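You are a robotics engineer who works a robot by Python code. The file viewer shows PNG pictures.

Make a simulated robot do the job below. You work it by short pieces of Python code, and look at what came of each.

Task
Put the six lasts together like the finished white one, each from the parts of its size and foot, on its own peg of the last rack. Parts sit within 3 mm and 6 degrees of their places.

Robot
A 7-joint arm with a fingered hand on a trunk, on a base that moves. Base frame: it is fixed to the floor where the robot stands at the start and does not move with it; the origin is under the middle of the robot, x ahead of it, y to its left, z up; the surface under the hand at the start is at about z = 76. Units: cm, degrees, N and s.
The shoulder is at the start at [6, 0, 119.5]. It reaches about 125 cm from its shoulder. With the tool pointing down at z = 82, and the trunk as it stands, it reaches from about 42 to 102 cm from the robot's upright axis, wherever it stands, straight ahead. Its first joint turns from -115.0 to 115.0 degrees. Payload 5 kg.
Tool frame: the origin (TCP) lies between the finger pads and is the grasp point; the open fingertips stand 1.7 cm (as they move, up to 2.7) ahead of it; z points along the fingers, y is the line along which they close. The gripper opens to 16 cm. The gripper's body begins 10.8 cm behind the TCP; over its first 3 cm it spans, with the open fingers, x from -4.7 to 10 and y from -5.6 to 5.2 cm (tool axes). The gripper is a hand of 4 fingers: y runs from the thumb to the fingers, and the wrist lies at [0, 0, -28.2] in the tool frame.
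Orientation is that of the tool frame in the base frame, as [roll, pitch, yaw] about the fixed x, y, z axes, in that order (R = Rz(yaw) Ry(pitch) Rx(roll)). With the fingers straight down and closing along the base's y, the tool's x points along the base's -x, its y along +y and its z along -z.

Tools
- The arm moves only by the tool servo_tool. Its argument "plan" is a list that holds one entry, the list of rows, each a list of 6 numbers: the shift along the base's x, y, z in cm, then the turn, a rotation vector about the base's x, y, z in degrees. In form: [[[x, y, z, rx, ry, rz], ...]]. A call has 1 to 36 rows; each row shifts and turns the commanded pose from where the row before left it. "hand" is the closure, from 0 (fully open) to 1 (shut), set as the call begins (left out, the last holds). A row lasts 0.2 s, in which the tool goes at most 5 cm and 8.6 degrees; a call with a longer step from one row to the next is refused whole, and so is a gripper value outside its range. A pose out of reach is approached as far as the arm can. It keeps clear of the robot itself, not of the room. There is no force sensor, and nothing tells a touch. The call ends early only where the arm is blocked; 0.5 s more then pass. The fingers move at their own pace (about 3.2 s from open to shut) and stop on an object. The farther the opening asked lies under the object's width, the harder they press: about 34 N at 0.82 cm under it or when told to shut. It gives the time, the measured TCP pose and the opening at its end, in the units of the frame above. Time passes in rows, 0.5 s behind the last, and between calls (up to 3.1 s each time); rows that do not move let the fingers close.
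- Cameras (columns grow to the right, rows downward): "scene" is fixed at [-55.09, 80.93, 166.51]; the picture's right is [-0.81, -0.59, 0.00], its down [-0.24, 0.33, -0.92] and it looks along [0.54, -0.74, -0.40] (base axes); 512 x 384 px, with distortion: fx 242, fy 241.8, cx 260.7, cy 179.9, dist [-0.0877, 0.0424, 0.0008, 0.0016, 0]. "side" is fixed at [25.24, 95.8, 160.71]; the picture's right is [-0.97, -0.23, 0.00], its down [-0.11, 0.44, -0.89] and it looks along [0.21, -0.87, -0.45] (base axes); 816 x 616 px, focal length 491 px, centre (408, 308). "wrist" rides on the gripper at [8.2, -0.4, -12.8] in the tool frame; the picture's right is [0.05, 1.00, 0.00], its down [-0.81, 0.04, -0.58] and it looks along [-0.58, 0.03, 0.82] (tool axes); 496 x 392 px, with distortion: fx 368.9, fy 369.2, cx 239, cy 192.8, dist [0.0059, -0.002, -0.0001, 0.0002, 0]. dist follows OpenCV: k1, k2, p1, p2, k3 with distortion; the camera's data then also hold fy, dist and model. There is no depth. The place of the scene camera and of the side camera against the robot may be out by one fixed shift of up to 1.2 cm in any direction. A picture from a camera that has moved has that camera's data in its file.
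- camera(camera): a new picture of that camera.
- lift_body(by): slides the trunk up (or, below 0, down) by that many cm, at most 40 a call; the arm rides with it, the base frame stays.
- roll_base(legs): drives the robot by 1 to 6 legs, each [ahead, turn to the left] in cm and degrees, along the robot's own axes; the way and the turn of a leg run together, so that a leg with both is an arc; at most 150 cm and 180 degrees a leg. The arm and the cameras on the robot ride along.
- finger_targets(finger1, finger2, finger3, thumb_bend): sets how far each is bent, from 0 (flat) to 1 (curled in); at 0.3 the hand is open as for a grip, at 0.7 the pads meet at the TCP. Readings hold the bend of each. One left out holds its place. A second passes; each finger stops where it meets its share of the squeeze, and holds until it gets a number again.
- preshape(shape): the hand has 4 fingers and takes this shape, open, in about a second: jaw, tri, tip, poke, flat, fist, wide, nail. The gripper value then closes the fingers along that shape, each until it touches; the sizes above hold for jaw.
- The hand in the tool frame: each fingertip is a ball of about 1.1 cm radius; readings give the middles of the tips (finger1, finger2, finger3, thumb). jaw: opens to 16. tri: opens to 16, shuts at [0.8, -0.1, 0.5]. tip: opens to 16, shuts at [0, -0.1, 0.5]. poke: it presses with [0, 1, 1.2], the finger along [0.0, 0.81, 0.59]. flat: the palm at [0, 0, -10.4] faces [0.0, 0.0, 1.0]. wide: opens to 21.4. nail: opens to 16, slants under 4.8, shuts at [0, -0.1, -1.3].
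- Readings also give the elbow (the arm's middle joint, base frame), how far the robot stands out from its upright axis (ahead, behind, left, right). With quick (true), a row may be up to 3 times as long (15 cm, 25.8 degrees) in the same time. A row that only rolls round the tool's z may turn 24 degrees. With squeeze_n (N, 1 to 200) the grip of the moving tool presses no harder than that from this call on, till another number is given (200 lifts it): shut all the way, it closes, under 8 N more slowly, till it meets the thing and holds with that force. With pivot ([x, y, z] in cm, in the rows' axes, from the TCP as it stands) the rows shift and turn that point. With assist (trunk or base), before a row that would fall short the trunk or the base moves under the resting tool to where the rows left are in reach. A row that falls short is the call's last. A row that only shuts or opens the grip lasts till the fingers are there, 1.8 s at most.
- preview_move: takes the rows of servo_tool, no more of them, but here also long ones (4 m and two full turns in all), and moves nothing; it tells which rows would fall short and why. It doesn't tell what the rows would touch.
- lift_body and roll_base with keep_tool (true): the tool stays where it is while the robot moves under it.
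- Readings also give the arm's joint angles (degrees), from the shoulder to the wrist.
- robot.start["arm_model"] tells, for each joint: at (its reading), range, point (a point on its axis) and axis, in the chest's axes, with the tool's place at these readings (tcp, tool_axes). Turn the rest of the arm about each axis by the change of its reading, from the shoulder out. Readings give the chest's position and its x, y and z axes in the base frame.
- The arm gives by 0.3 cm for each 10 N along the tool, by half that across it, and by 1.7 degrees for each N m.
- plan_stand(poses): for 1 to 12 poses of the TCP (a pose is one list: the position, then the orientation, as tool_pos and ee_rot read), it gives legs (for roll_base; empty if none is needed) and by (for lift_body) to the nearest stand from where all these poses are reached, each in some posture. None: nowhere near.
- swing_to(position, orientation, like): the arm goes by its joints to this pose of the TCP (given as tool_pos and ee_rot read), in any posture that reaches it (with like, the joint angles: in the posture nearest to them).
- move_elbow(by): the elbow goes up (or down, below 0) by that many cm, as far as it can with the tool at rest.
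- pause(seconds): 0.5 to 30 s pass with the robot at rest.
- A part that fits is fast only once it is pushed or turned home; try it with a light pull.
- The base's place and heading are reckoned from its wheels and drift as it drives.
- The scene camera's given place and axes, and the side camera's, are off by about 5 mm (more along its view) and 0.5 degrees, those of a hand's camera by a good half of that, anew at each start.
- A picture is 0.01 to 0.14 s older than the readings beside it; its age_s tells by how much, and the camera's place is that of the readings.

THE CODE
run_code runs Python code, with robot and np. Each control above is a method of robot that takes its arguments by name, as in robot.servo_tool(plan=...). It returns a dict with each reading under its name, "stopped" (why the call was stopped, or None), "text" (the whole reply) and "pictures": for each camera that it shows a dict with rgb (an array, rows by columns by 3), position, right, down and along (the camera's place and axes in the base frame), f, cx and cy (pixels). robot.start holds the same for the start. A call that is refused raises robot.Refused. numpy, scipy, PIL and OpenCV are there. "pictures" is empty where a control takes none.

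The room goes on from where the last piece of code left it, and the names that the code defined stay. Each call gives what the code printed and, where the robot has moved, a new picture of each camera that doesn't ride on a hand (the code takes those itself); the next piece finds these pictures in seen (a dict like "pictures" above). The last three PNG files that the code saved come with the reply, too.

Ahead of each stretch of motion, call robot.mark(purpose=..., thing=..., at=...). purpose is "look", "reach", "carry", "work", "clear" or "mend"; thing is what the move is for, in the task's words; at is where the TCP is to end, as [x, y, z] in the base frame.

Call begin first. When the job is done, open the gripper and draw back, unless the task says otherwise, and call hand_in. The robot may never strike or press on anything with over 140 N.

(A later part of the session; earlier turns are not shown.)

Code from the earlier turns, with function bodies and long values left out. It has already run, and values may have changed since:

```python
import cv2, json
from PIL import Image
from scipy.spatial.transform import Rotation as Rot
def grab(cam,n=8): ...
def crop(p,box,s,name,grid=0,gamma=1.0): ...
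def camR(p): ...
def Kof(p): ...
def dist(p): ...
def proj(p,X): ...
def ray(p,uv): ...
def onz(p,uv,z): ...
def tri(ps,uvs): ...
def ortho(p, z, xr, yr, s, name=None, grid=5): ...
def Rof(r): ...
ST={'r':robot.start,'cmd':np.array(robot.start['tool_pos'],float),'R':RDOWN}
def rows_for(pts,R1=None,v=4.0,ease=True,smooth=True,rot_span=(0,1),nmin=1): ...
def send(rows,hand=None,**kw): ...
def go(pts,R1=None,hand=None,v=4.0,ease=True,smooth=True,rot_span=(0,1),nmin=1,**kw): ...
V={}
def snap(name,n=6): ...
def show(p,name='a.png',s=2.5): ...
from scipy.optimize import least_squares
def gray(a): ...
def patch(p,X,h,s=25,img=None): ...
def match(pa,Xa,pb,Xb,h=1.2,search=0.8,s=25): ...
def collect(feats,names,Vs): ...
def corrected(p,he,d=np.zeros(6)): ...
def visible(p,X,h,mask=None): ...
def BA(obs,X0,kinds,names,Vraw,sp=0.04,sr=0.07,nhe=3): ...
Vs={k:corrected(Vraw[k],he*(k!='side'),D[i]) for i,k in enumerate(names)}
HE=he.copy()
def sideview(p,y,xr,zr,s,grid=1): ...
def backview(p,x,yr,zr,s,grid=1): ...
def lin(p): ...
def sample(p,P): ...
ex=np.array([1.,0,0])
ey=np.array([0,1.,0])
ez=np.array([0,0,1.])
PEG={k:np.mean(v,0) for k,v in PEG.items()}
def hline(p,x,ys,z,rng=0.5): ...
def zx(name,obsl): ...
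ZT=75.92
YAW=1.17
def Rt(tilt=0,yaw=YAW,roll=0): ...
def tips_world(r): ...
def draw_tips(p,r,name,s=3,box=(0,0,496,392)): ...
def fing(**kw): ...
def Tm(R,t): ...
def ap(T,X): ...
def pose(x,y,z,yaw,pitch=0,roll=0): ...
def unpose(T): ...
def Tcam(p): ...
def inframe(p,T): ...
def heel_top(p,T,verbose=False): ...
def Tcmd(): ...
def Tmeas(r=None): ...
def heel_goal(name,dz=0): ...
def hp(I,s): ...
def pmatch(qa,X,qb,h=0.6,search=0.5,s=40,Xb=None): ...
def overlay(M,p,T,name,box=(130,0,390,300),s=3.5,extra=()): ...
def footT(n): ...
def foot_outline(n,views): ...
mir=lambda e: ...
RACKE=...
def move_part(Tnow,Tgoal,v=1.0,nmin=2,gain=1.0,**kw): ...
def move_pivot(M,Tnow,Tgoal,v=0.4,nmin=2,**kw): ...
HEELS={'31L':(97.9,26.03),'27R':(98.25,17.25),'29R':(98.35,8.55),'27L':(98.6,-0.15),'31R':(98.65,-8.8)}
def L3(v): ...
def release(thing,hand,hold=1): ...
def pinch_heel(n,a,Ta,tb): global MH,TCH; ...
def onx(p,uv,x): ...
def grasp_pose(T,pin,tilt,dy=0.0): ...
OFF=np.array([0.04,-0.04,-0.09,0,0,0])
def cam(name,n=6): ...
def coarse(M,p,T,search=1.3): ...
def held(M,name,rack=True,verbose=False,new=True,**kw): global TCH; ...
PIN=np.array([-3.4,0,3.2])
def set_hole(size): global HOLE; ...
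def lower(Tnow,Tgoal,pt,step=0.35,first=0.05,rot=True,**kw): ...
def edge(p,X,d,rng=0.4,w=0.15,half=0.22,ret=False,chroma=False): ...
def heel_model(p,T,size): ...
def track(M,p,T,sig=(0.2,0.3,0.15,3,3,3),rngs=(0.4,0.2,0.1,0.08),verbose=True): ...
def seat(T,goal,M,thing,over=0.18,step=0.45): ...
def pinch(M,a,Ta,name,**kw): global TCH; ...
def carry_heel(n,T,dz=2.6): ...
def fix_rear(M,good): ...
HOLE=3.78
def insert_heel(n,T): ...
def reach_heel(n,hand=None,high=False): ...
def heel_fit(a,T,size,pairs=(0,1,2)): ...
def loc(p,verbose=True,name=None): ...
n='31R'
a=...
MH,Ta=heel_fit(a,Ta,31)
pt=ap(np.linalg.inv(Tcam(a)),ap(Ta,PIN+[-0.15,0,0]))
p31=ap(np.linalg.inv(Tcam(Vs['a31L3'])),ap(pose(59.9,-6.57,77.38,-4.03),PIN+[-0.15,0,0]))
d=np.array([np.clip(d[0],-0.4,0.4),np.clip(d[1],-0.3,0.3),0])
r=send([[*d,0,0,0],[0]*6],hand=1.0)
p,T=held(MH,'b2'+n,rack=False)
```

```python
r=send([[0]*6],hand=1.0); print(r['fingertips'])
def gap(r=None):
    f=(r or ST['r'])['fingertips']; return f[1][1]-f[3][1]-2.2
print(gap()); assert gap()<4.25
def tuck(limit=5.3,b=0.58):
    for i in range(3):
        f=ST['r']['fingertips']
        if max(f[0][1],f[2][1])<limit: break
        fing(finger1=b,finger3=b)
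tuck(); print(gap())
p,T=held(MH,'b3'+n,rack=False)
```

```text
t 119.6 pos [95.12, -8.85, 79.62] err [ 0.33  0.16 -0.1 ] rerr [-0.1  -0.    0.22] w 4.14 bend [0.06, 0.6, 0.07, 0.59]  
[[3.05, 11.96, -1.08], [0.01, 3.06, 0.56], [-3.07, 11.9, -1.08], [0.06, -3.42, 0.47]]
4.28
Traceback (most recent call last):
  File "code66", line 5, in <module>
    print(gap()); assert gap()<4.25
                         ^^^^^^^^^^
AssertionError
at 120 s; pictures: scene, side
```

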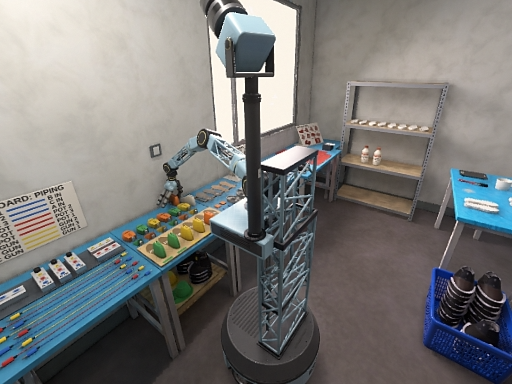

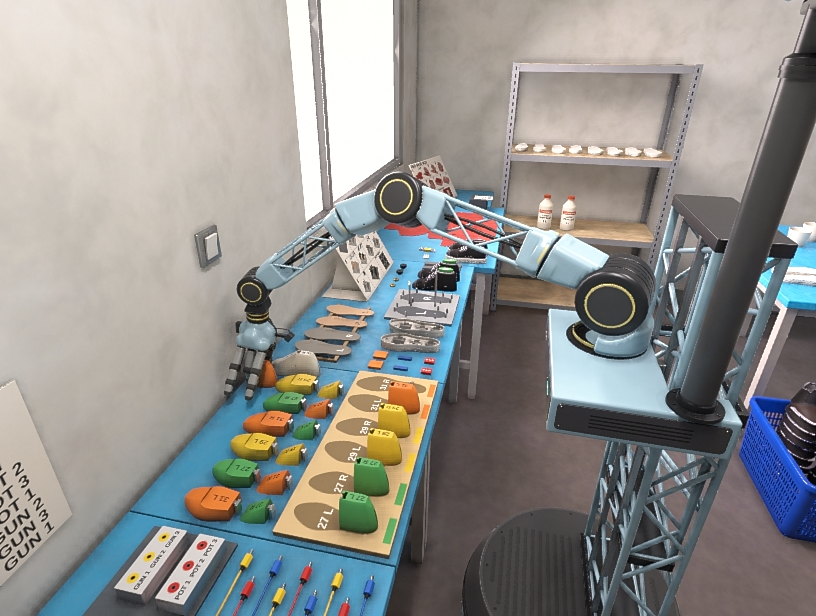

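```python
def gap(r=None):
    f=(r or ST['r'])['fingertips']; return f[1][1]-f[3][1]-2.2
def tuck(limit=5.3,b=0.6):
    for i in range(3):
        f=ST['r']['fingertips']
        if max(f[0][1],f[2][1])<limit: break
        fing(finger1=b,finger3=b)
r=send([[0]*6]*3); print(r['fingertips'],gap())
assert r['bend'][0]>0.15
p,T=held(MH,'b3'+n,rack=False)
G=heel_goal(n,2.6)@np.linalg.inv(T)@Tcmd(); c=ST['cmd'].copy(); g=G[:3,3]
robot.mark(purpose='carry',thing='heel 31 R',at=L3(g-[0,0,2.6]))
r=go([c+[0.1,0,3.5],c+[-3,0,7.4],np.array([76,c[1]-1,c[2]+7.6]),g+[12,0,3.4],g+[3,0,3.6]],Rot.from_matrix(G[:3,:3]),v=3.6,rot_span=(0.15,0.8)); print(r['fingertips'])
tuck(); print(gap())
p,T=held(MH,'c0'+n); print('fit',MH['fit'],'hole-peg',ap(T,[-HOLE,0,0])-PEG[n])
overlay(MH,p,T,'a.png',box=(0,0,496,392),s=2.5);
```

```text
t 120.3 pos [95.12, -8.88, 79.6] err [ 0.33  0.13 -0.12] rerr [-0.1  -0.    0.22] w 4.07 bend [0.22, 0.6, 0.22, 0.6]  
[[2.94, 10.11, 0.16], [0.01, 3.06, 0.56], [-3.01, 9.97, 0.24], [0.01, -3.32, 0.42]] 4.18
part [98.37 -9.02 75.95  0.09 -0.13 -0.06] in-hand change [-0.    0.05  0.03] [0.37 0.02 0.02]
t 124.0 pos [54.78, -15.67, 87.12] err [ 0.18 -0.23 -0.24] rerr [ 0.14 -0.13  0.07] w 4.11 bend [0.26, 0.6, 0.24, 0.6]  
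[[3.03, 9.61, 0.48], [0.01, 3.06, 0.56], [-2.97, 9.64, 0.41], [0.01, -3.32, 0.42]]
t 125.0 pos [54.79, -15.66, 87.11] rot [179.7, 5.9, -177.7] w 8.39 bend [0.44, 0.6, 0.43, 0.6] tips [[3.06, 6.06, 1.48], [0.01, 3.06, 0.56], [-2.99, 6.29, 1.44], [0.01, -3.32, 0.42]] 
t 125.9 pos [54.79, -15.66, 87.11] rot [179.7, 5.9, -177.7] w 6.87 bend [0.52, 0.6, 0.51, 0.6] tips [[2.97, 4.53, 1.19], [0.01, 3.06, 0.56], [-2.98, 4.66, 1.34], [0.01, -3.32, 0.42]] 
4.18
loc 6 [-0.04 -0.04 -0.01 -0.04  0.06  0.01] rms px 0.10
part [ 58.18 -15.8   83.61   1.02  -0.48   0.13] in-hand change [-0.02 -0.02  0.01] [ 0.05 -0.49 -0.2 ]
fit (3, 0.3362978907279811) hole-peg [ 3.01 -0.41  4.03]
at 126 s; pictures: scene, side, a.png
```

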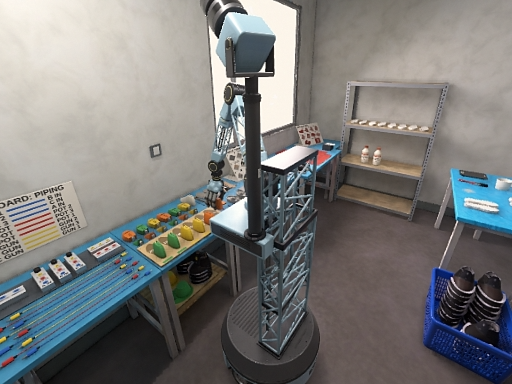

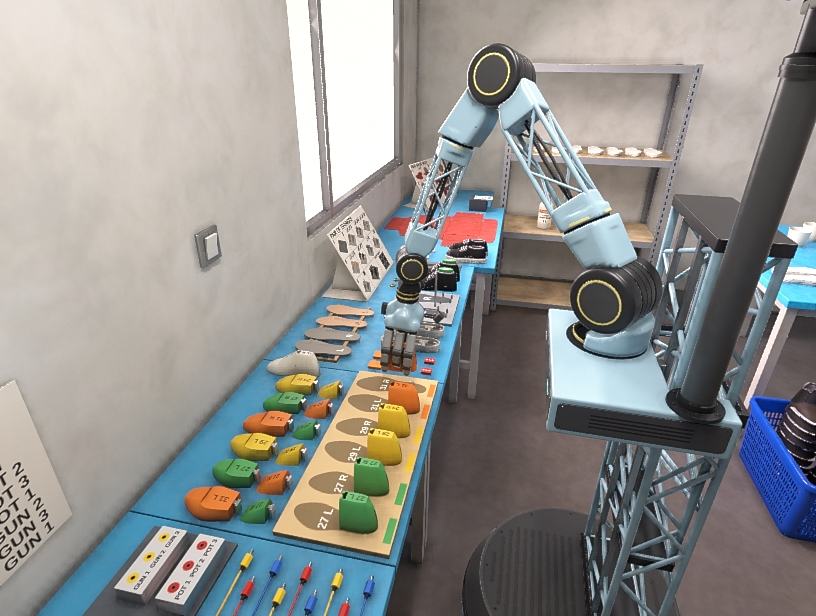

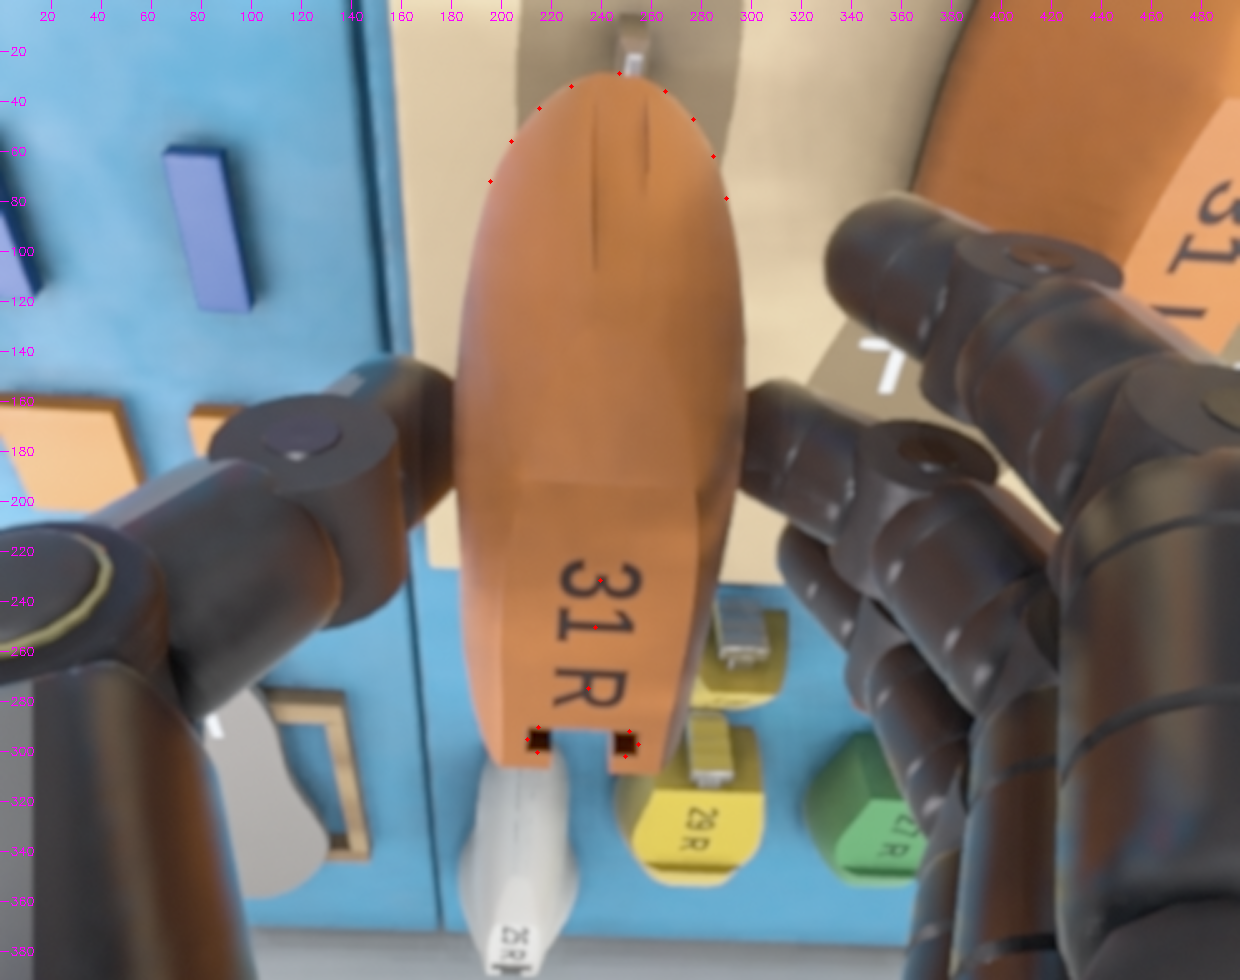

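```python
for m in ['31L','31R']:
    q=inframe(Vs['c31L'],footT(m)); add=[]
    for th in range(-80,81,10):
        t=np.radians(th); a_=3.3; X0=np.array([-4.17+a_-a_*np.cos(t)**0.85,2.46*np.sin(t),0]); d=np.array([-np.cos(t)/a_,np.sin(t)/2.46,0]); d/=np.linalg.norm(d)
        if visible(q,X0,0.25): add.append((edge(q,X0,d,0.3,0.05,0.16),d))
    print(m,len(add),min(e[0][0] for e in add))
    if m=='31L': A31=add
    RACKE=[e for e in RACKE if not(e[2]==m and ap(np.linalg.inv(footT(m)),e[0])[0]<0)]+[(ap(footT(m),e[0]),footT(m)[:3,:3]@e[1],m) for e in (add if m=='31L' else [mir(e) for e in A31])]
G=heel_goal(n,2.55)@np.linalg.inv(T)@Tcmd(); g=G[:3,3]
r=go([g+[0.3,0,1.4],g],Rot.from_matrix(G[:3,:3]),v=1.6); print(r['fingertips'])
p,T=held(MH,'c'+n); print('fit',MH['fit'],'hole-peg',ap(T,[-HOLE,0,0])-PEG[n])
overlay(MH,p,T,'a.png',box=(0,0,496,392),s=2.5);
```

```text
31L 17 -4.15123336891157
31R 12 -3.7572318372894347
t 127.6 pos [51.71, -15.11, 83.74] err [ 0.09 -0.08  0.04] rerr [ 0.06 -0.22 -0.  ] w 6.7 bend [0.53, 0.6, 0.51, 0.6]  
[[2.96, 4.34, 1.19], [0.01, 3.06, 0.56], [-3.02, 4.48, 1.29], [0.01, -3.32, 0.42]]
loc 18 [-0.02 -0.08  0.02 -0.02 -0.02  0.11] rms px 0.15
part [ 55.06 -15.26  80.06   1.15  -0.16  -0.19] in-hand change [ 0.01 -0.01 -0.01] [ 0.03 -0.09 -0.07]
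fit (3, 0.2494675805817011) hole-peg [-0.12  0.12  0.5 ]
at 128 s; pictures: scene, side, a.png
```

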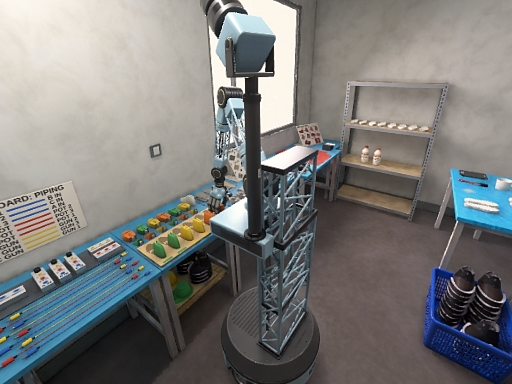

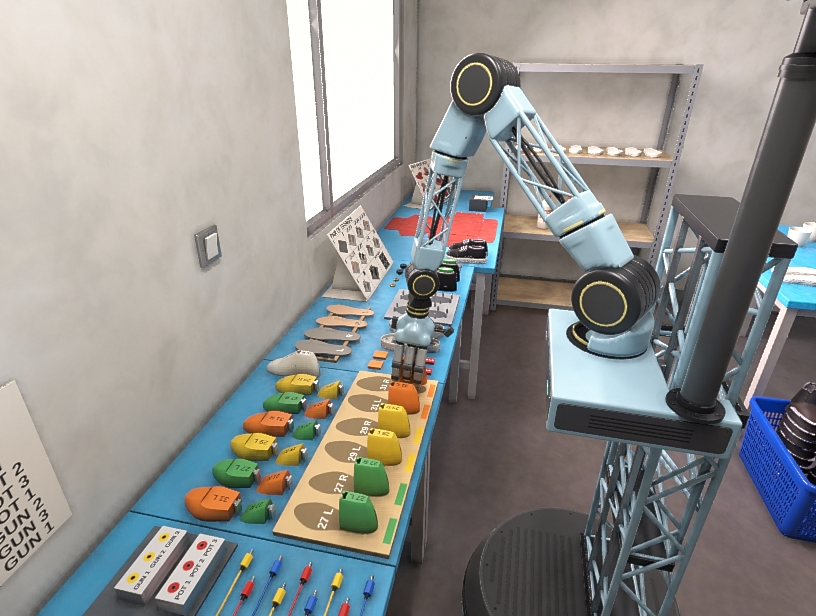

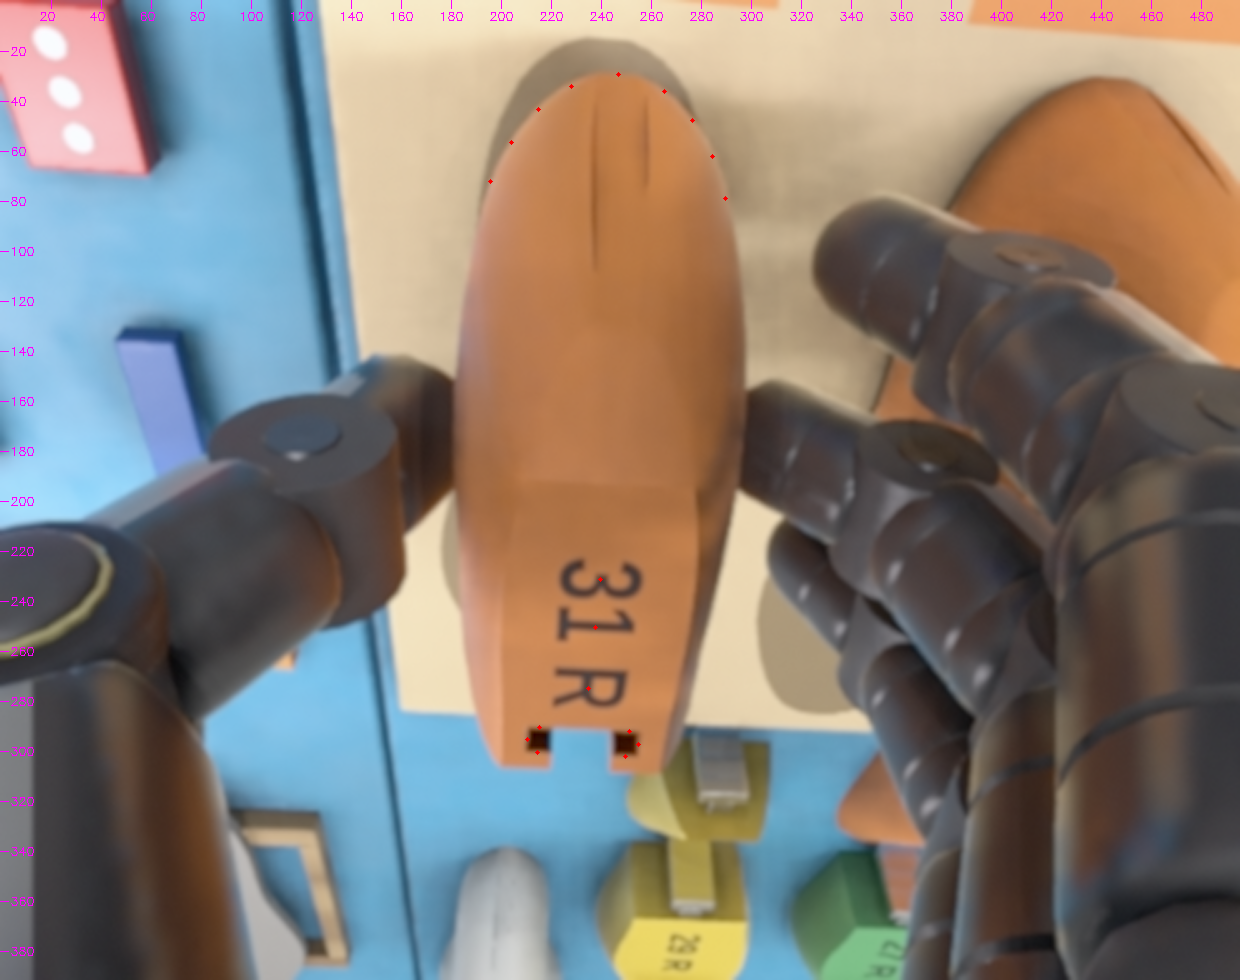

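```python
p,T=insert_heel(n,T)
overlay(MH,p,T,'a.png',box=(0,0,496,392),s=2.5);
```

```text
shift [ 0.13 -0.13 -1.37] turn [0.18 0.16 0.02]
t 129.1 pos [51.81, -15.32, 82.3] err [ 0.06 -0.16 -0.04] rerr [ 0.37 -0.16  0.12] w 6.73 bend [0.53, 0.6, 0.51, 0.6]  
loc 12 [ 0.02 -0.03 -0.46 -0.08 -1.02  0.07] rms px 0.34
part [ 55.45 -15.41  78.4    1.35  -1.87  -0.  ] in-hand change [ 0.01 -0.01 -0.01] [ 0.11 -1.01 -0.06]
(3, 0.3573996370476881) hole-peg [ 0.28 -0.03 -1.27]
Traceback (most recent call last):
  File "code69", line 2, in <module>
    p,T=insert_heel(n,T)
        ~~~~~~~~~~~^^^^^
  File "code60", line 5, in insert_heel
    assert e[2]<-0.55 and abs(unpose(T)[4])<2.5 and abs(e[0])<0.25
           ^^^^^^^^^^^^^^^^^^^^^^^^^^^^^^^^^^^^^^^^^^^^^^^^^^^^^^^
AssertionError
at 129 s; pictures: scene, side
```

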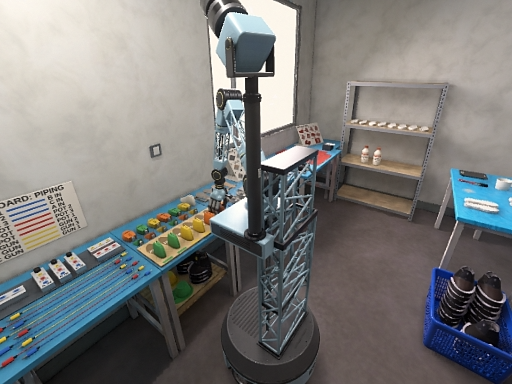

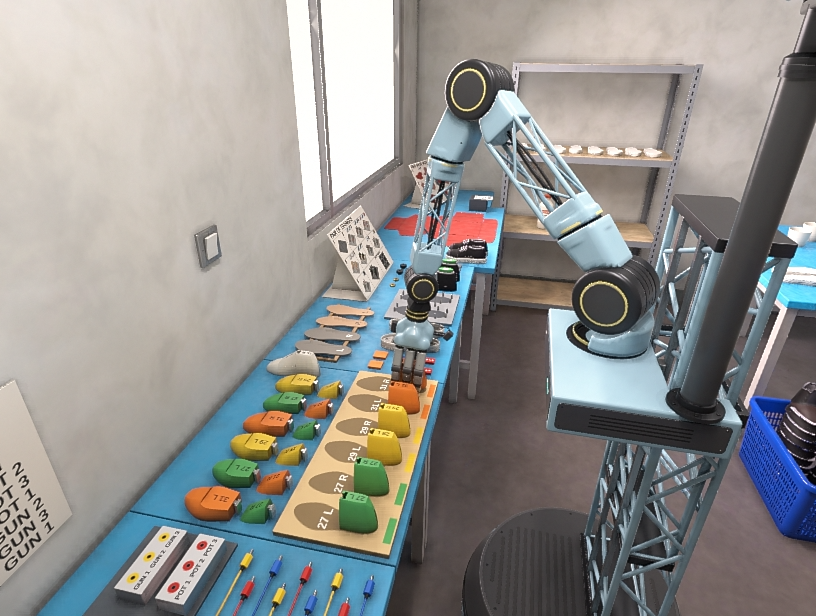

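```python
_loc=loc
def loc(p,**k):
    q=_loc(p,**k)
    if np.linalg.norm(q['position']-p['position'])>0.3 or np.degrees(np.linalg.norm(q['along']-p['along']))>0.3: print('loc rejected'); return p
    return q
Vs['d'+n]=corrected(V['d'+n],HE,OFF)
p,T=held(MH,'d'+n,new=False); e=ap(T,[-HOLE,0,0])-PEG[n]; print(e)
assert e[2]<-0.55 and abs(e[0])<0.25
r=seat(T,heel_goal(n,0),MH,'heel 31 R')
p,T=held(MH,'e'+n); print(MH['fit'],'hole-peg',ap(T,[-HOLE,0,0])-PEG[n]); print(r['fingertips'])
overlay(MH,p,T,'a.png',box=(0,0,496,392),s=2.5);
```

```text
part [ 55.16 -15.37  78.63   1.28  -0.85   0.11] in-hand change [ 0. -0. -0.] [-0. -0. -0.]
[-0.01  0.01 -0.97]
shift [ 0.06 -0.   -1.38] turn [0. 0. 0.]
t 130.3 pos [51.85, -15.19, 81.16] err [ 0.04 -0.03  0.21] rerr [ 0.17 -0.07  0.  ] w 6.73 bend [0.53, 0.6, 0.51, 0.6]  
loc 17 [ 0.03  0.01 -0.02 -0.05 -0.07  0.13] rms px 0.49
part [ 55.43 -15.36  77.47   1.49  -1.24  -0.24] in-hand change [ 0.03 -0.01 -0.03] [ 0.08 -0.26 -0.26]
(3, 0.3545897016705112) hole-peg [ 0.26  0.   -2.16]
[[2.96, 4.34, 1.19], [0.01, 3.06, 0.56], [-3.02, 4.48, 1.29], [0.01, -3.32, 0.42]]
at 130 s; pictures: scene, side, a.png
```

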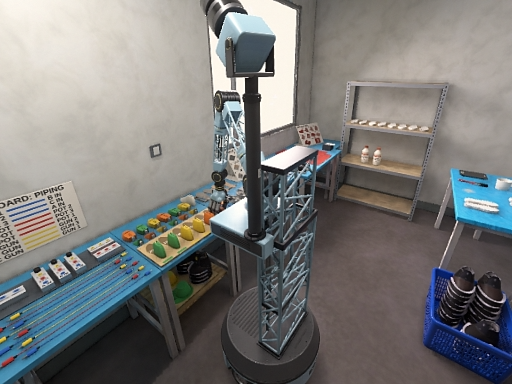

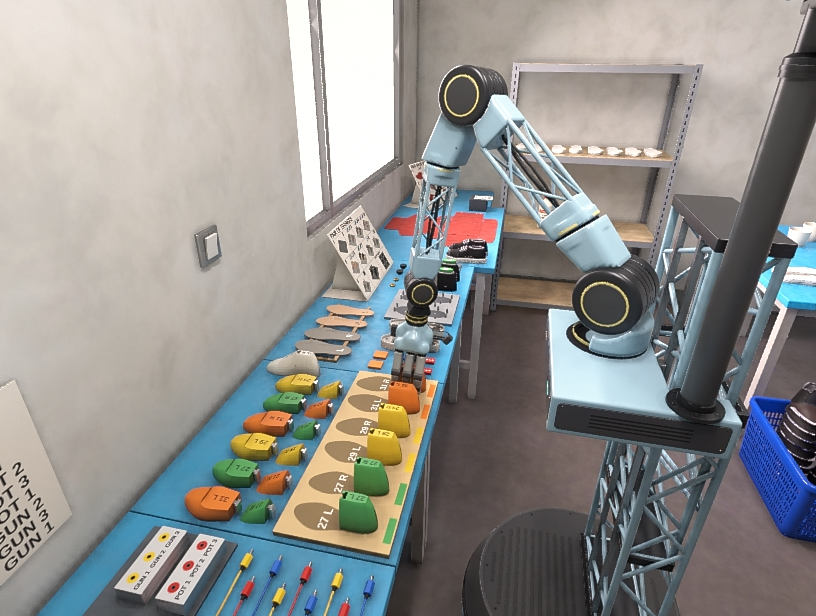

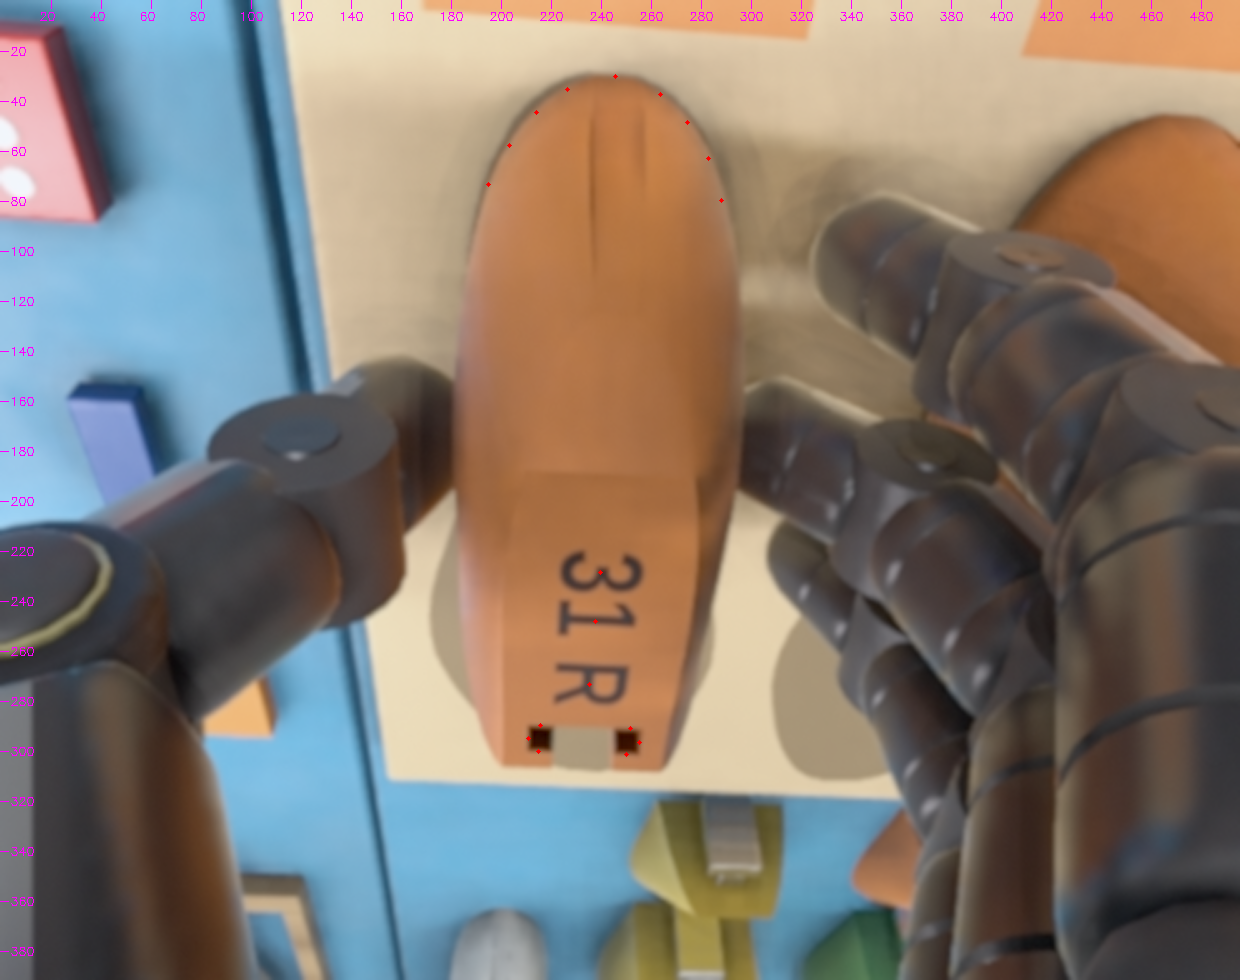

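```python
robot.mark(purpose='clear',thing='heel 31 R',at=L3(ST['cmd']+[3,0,8]))
r=fing(finger1=0.53,finger2=0.52,finger3=0.53,thumb_bend=0.53)
p,T=held(MH,'rel'+n,rack=False); print('hole-peg',ap(T,[-HOLE,0,0])-PEG[n])
FH=3.5; RZ=3.15
FORE={'31L':(77.8,34.45),'27L':(78.2,25.6),'29L':(78.2,16.95),'31R':(78.1,8.2),'27R':(78.75,-0.4),'29R':(78.7,-9.0)}
def fore_fit(p,T,rg=0.35):
    for it in range(3):
        q=inframe(p,T); r_=rg if it==0 else 0.12
        E=np.array([edge(q,[0,y,FH],ex,r_,0.15,0.15) for y in (-1.6,-1.25,1.25,1.6)]); k=np.polyfit(E[:,1],E[:,0],1)
        l=edge(q,[-0.77+k[1],0.81,RZ],ey,r_,0.1,0.13)[1]; r2=edge(q,[-0.77+k[1],-0.81,RZ],ey,r_,0.1,0.13)[1]
        T=T@pose(k[1],(l+r2)/2,0,-np.degrees(k[0]))
    return T,l-r2
ims=[]
for m,ks in [('31L',['p4']),('27L',['p4']),('29L',['p4','p3']),('31R',['p2','p1']),('27R',['p1','p2']),('29R',['p1','p0'])]:
    for k in ks:
        T,w=fore_fit(Vs[k],pose(*FORE[m],ZT,YAW)); print(m,k,unpose(T),round(w,2))
    T,w=fore_fit(Vs[ks[0]],pose(*FORE[m],ZT,YAW)); ims.append(ortho(inframe(Vs[ks[0]],T),FH,(-2.5,9),(-4.4,4.4),50,grid=1))
Image.fromarray(np.vstack([np.hstack(ims[:3]),np.hstack(ims[3:])])).save('a.png')
```

```text
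t 131.5 pos [51.87, -15.17, 81.18] rot [179.6, 5.3, -177.7] w 8.22 bend [0.53, 0.52, 0.49, 0.52] tips [[3.03, 4.51, 0.57], [-0.05, 4.53, 0.56], [-3.01, 5.22, 0.63], [-0.04, -4.84, 0.45]] 
part [ 55.33 -15.46  77.3    1.66  -0.07  -0.22] in-hand change [-0.02 -0.1  -0.13] [ 0.37  1.09 -0.11]
hole-peg [ 0.16 -0.1  -2.26]
31L p4 [77.78 34.38 75.92  0.87  0.    0.  ] 1.63
27L p4 [78.18 25.63 75.92  1.11  0.    0.  ] 1.64
29L p4 [78.25 16.87 75.92  1.23  0.    0.  ] 1.63
29L p3 [78.23 16.9  75.92  0.77  0.    0.  ] 1.62
31R p2 [78.32  8.23 75.92  0.86  0.    0.  ] 1.6
31R p1 [78.27  8.31 75.92  1.81  0.    0.  ] 1.64
27R p1 [78.67 -0.44 75.92  1.08  0.    0.  ] 1.61
27R p2 [78.7  -0.49 75.92  2.07  0.    0.  ] 1.64
29R p1 [78.77 -9.21 75.92  1.5   0.    0.  ] 1.65
29R p0 [78.77 -9.16 75.92  0.18  0.    0.  ] 1.69
at 132 s; pictures: scene, side, a.png
```

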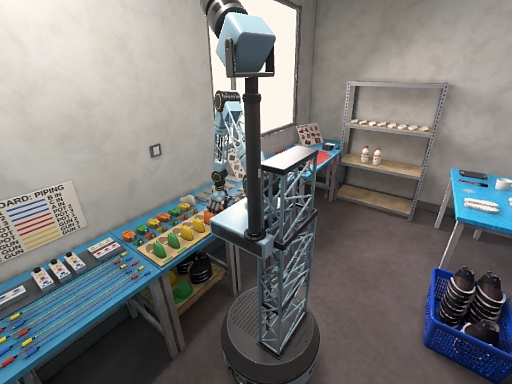

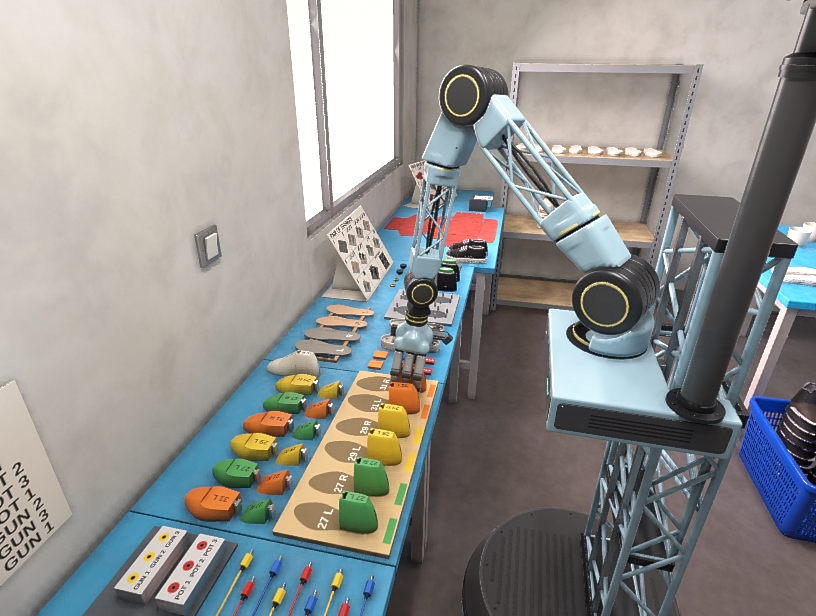

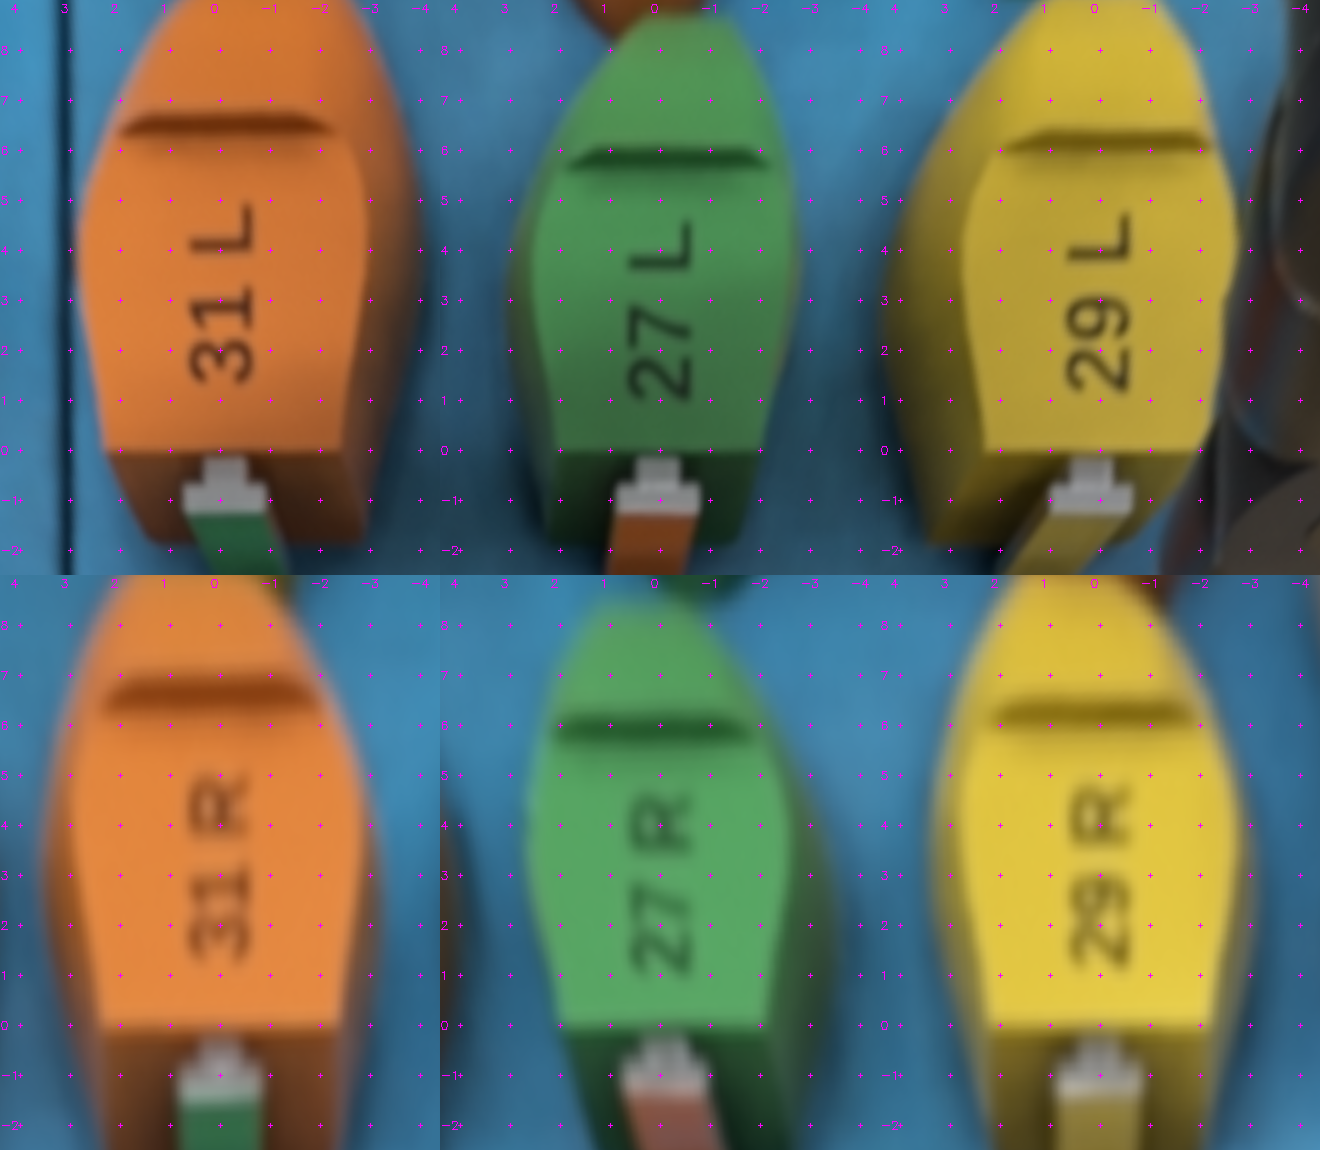

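```python
FORE={'31L':(77.78,34.38),'27L':(78.18,25.63),'29L':(78.24,16.88),'31R':(78.3,8.26),'27R':(78.68,-0.46),'29R':(78.77,-9.19)}
FP=np.array([3.45,0,2.2]); FT=3
c=ST['cmd'].copy()
r=go([c+[0.2,0,4.8],c+[3,0,7.8]],v=3)
r=robot.preshape(shape='jaw'); ST['r']=r
n='31L'; T0=pose(*FORE[n],ZT,YAW); g,R=grasp_pose(T0,FP,FT,0.25)
robot.mark(purpose='reach',thing='forepart 31 L',at=L3(g))
r=go([g+[-5,-6,8],g+[0,0,3.4]],R,hand=0.555,v=4,squeeze_n=30); print(r['shape'],r['fingertips'])
a=cam('pre'+n); Ta,w=fore_fit(a,T0); print(unpose(Ta),w)
show(a,'a.png')
ortho(inframe(a,Ta),RZ,(-3,3),(-3,3),150,'b.png',grid=1);
```

```text
t 132.7 pos [54.96, -15.26, 88.74] err [ 0.15 -0.1  -0.01] rerr [0.16 0.03 0.  ] w 8.23 bend [0.53, 0.52, 0.49, 0.52]  
t 137.7 pos [81.3, 34.71, 81.82] err [ 0.11  0.01 -0.3 ] rerr [ 0.1  -0.1   0.34] w 7.07 bend [0.53, 0.52, 0.52, 0.52]  
jaw [[3.03, 4.45, 0.66], [0.0, 4.54, 0.64], [-2.97, 4.58, 0.59], [-0.03, -4.82, 0.34]]
[77.62 34.16 75.92  1.21  0.    0.  ] 1.5820052608570965
at 138 s; pictures: scene, side, a.png, b.png
```

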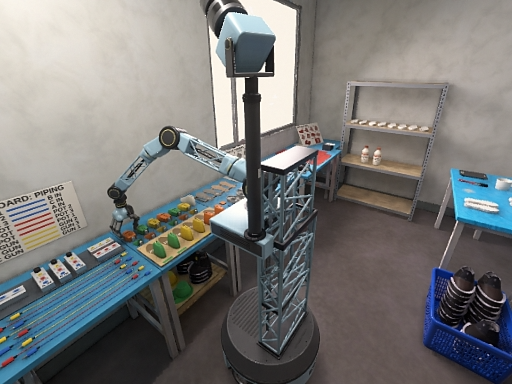

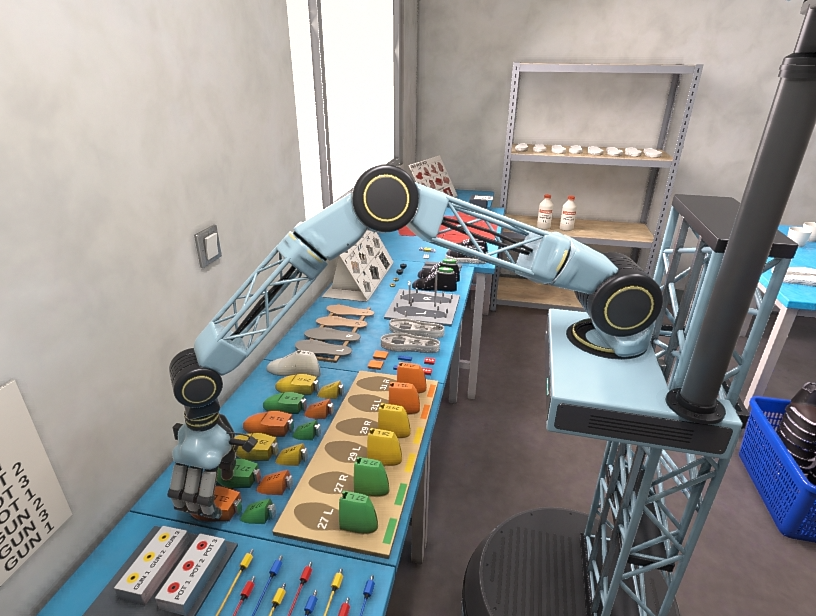

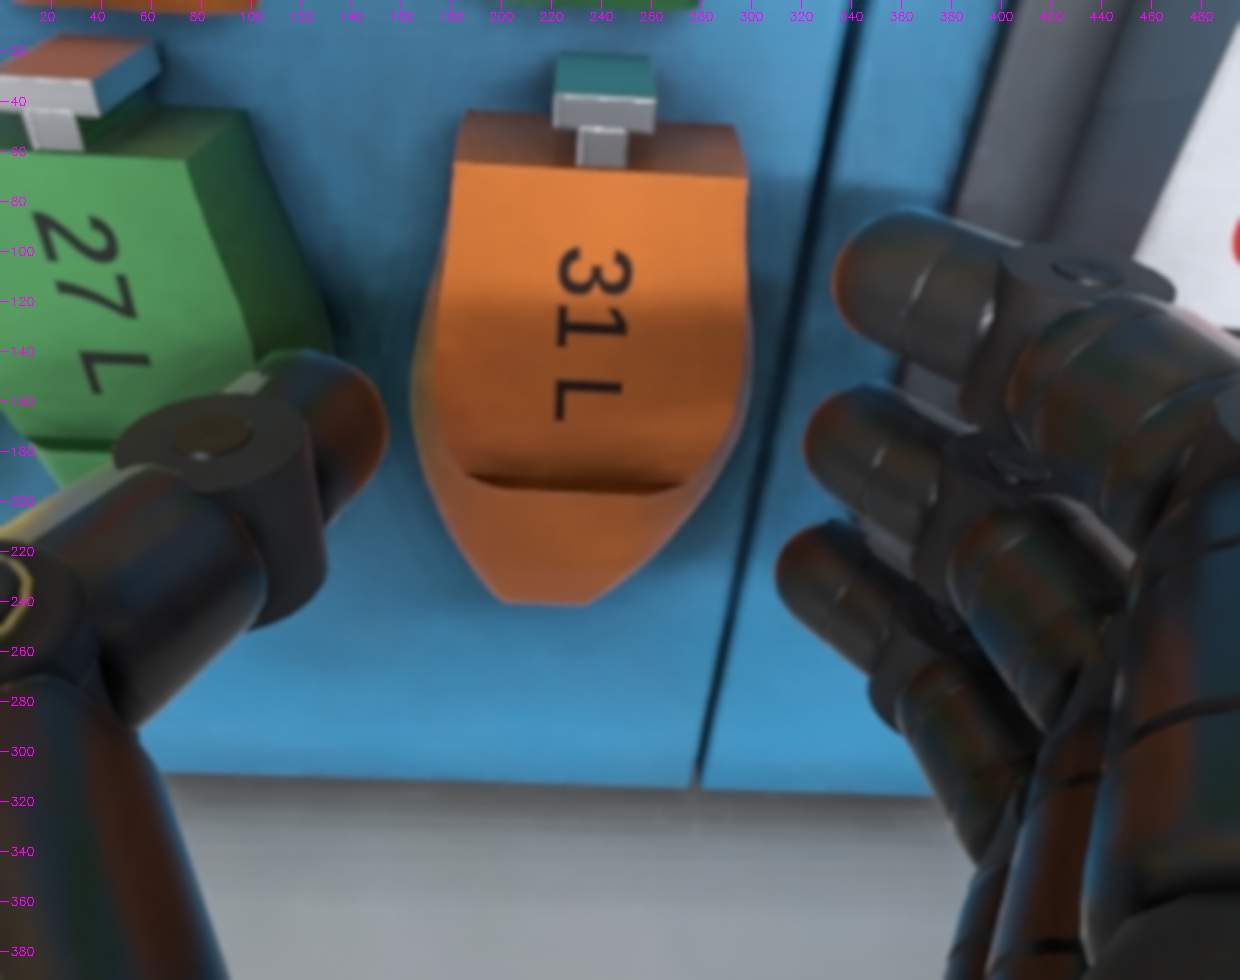

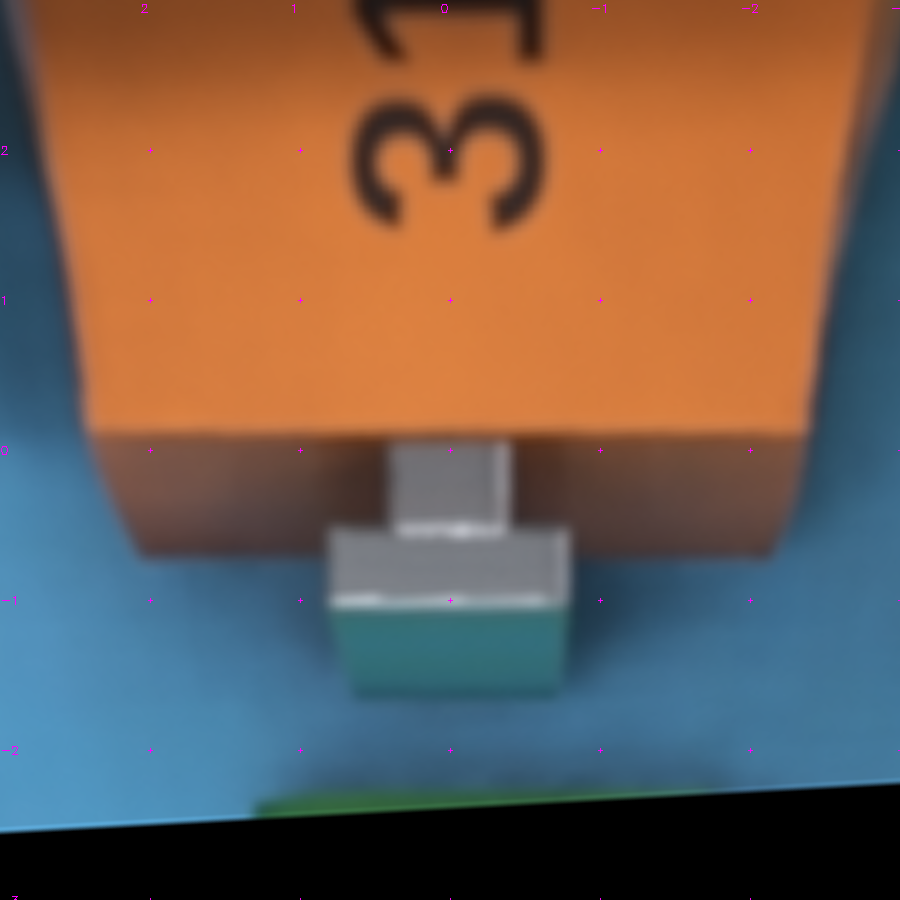

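```python
def fore_model(p,T,size):
    q=inframe(p,T); E=[]; k=(size-29)/2; step=6.0+0.3*k; hw=2.19+0.16*k
    def add(X,d,rg=0.12,w=0.12,half=0.13,ch=False): E.append((edge(q,X,d,rg,w,half,chroma=ch),np.array(d,float),w,half,ch))
    for y in (-1.75,-1.2,1.2,1.75): add([0,y,FH],ex)
    for y in (-1.0,1.0): add([step+0.3,y,FH],ex,0.2,0.25)
    for y in (-1.55,1.55): add([0.22,y,0.0],-ex,0.2,0.2,0.15,True)
    for s_ in (-1,1): add([0.1,s_*(hw+0.12),1.0],s_*ey,0.2,0.03,0.13,True)
    for s_ in (-1,1): add([0.5,s_*(hw+0.05),FH],s_*ey,0.15,0.15,0.13)
    for s_ in (-1,1): add([-0.78,s_*0.8,RZ],s_*ey,0.06,0.12,0.1)
    L=[2.0+0.05*k,3.0+0.1*k,4.25+0.2*k]
    return dict(ref=q,edges=E,patches=[(np.array([x,0,FH]),0.7) for x in L],pivot=FP.copy(),coarse=(np.array([3.0,0,FH]),1.3))
def down_to_fore(n,Ta,dy):
    g,R=grasp_pose(Ta,FP,FT,dy); d=g-np.array(ST['r']['tool_pos']); d[2]=g[2]-ST['cmd'][2]; print(d)
    rv=(R*ST['R'].inv()).as_rotvec(degrees=True)
    r=send([[d[0],d[1],-0.4,*rv]]+[[0,0,(d[2]+0.4)*f,0,0,0] for f in (0.3,0.3,0.25,0.15)])
    a=cam('fa'+n); T,w=fore_fit(a,Ta); print(unpose(T),'in tool',ap(np.linalg.inv(Tmeas()),ap(T,FP)))
    return a,T
a,Ta=down_to_fore(n,Ta,0.37)
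MF=fore_model(a,Ta,31); print(np.array([e[0] for e in MF['edges']]).T)
overlay(MF,a,Ta,'a.png',box=(0,0,496,392),s=2.5);
```

```text
[-0.27 -0.1  -3.4 ]
t 139.2 pos [81.04, 34.68, 78.62] err [ 0.11  0.08 -0.1 ] rerr [ 0.3  -0.19  0.21] w 7.07 bend [0.53, 0.52, 0.52, 0.52]  
[77.87 34.4  75.92  1.12  0.    0.  ] in tool [-0.25 -0.23  0.51]
[[ 0.   -0.    0.   -0.    6.82  6.81  0.27  0.25  0.1   0.1   0.5   0.5  -0.78 -0.78]
 [-1.75 -1.2   1.2   1.75 -1.    1.   -1.55  1.55 -2.49  2.53 -2.4   2.4  -0.81  0.81]
 [ 3.5   3.5   3.5   3.5   3.5   3.5   0.    0.    1.    1.    3.5   3.5   3.15  3.15]]
at 139 s; pictures: scene, side, a.png
```

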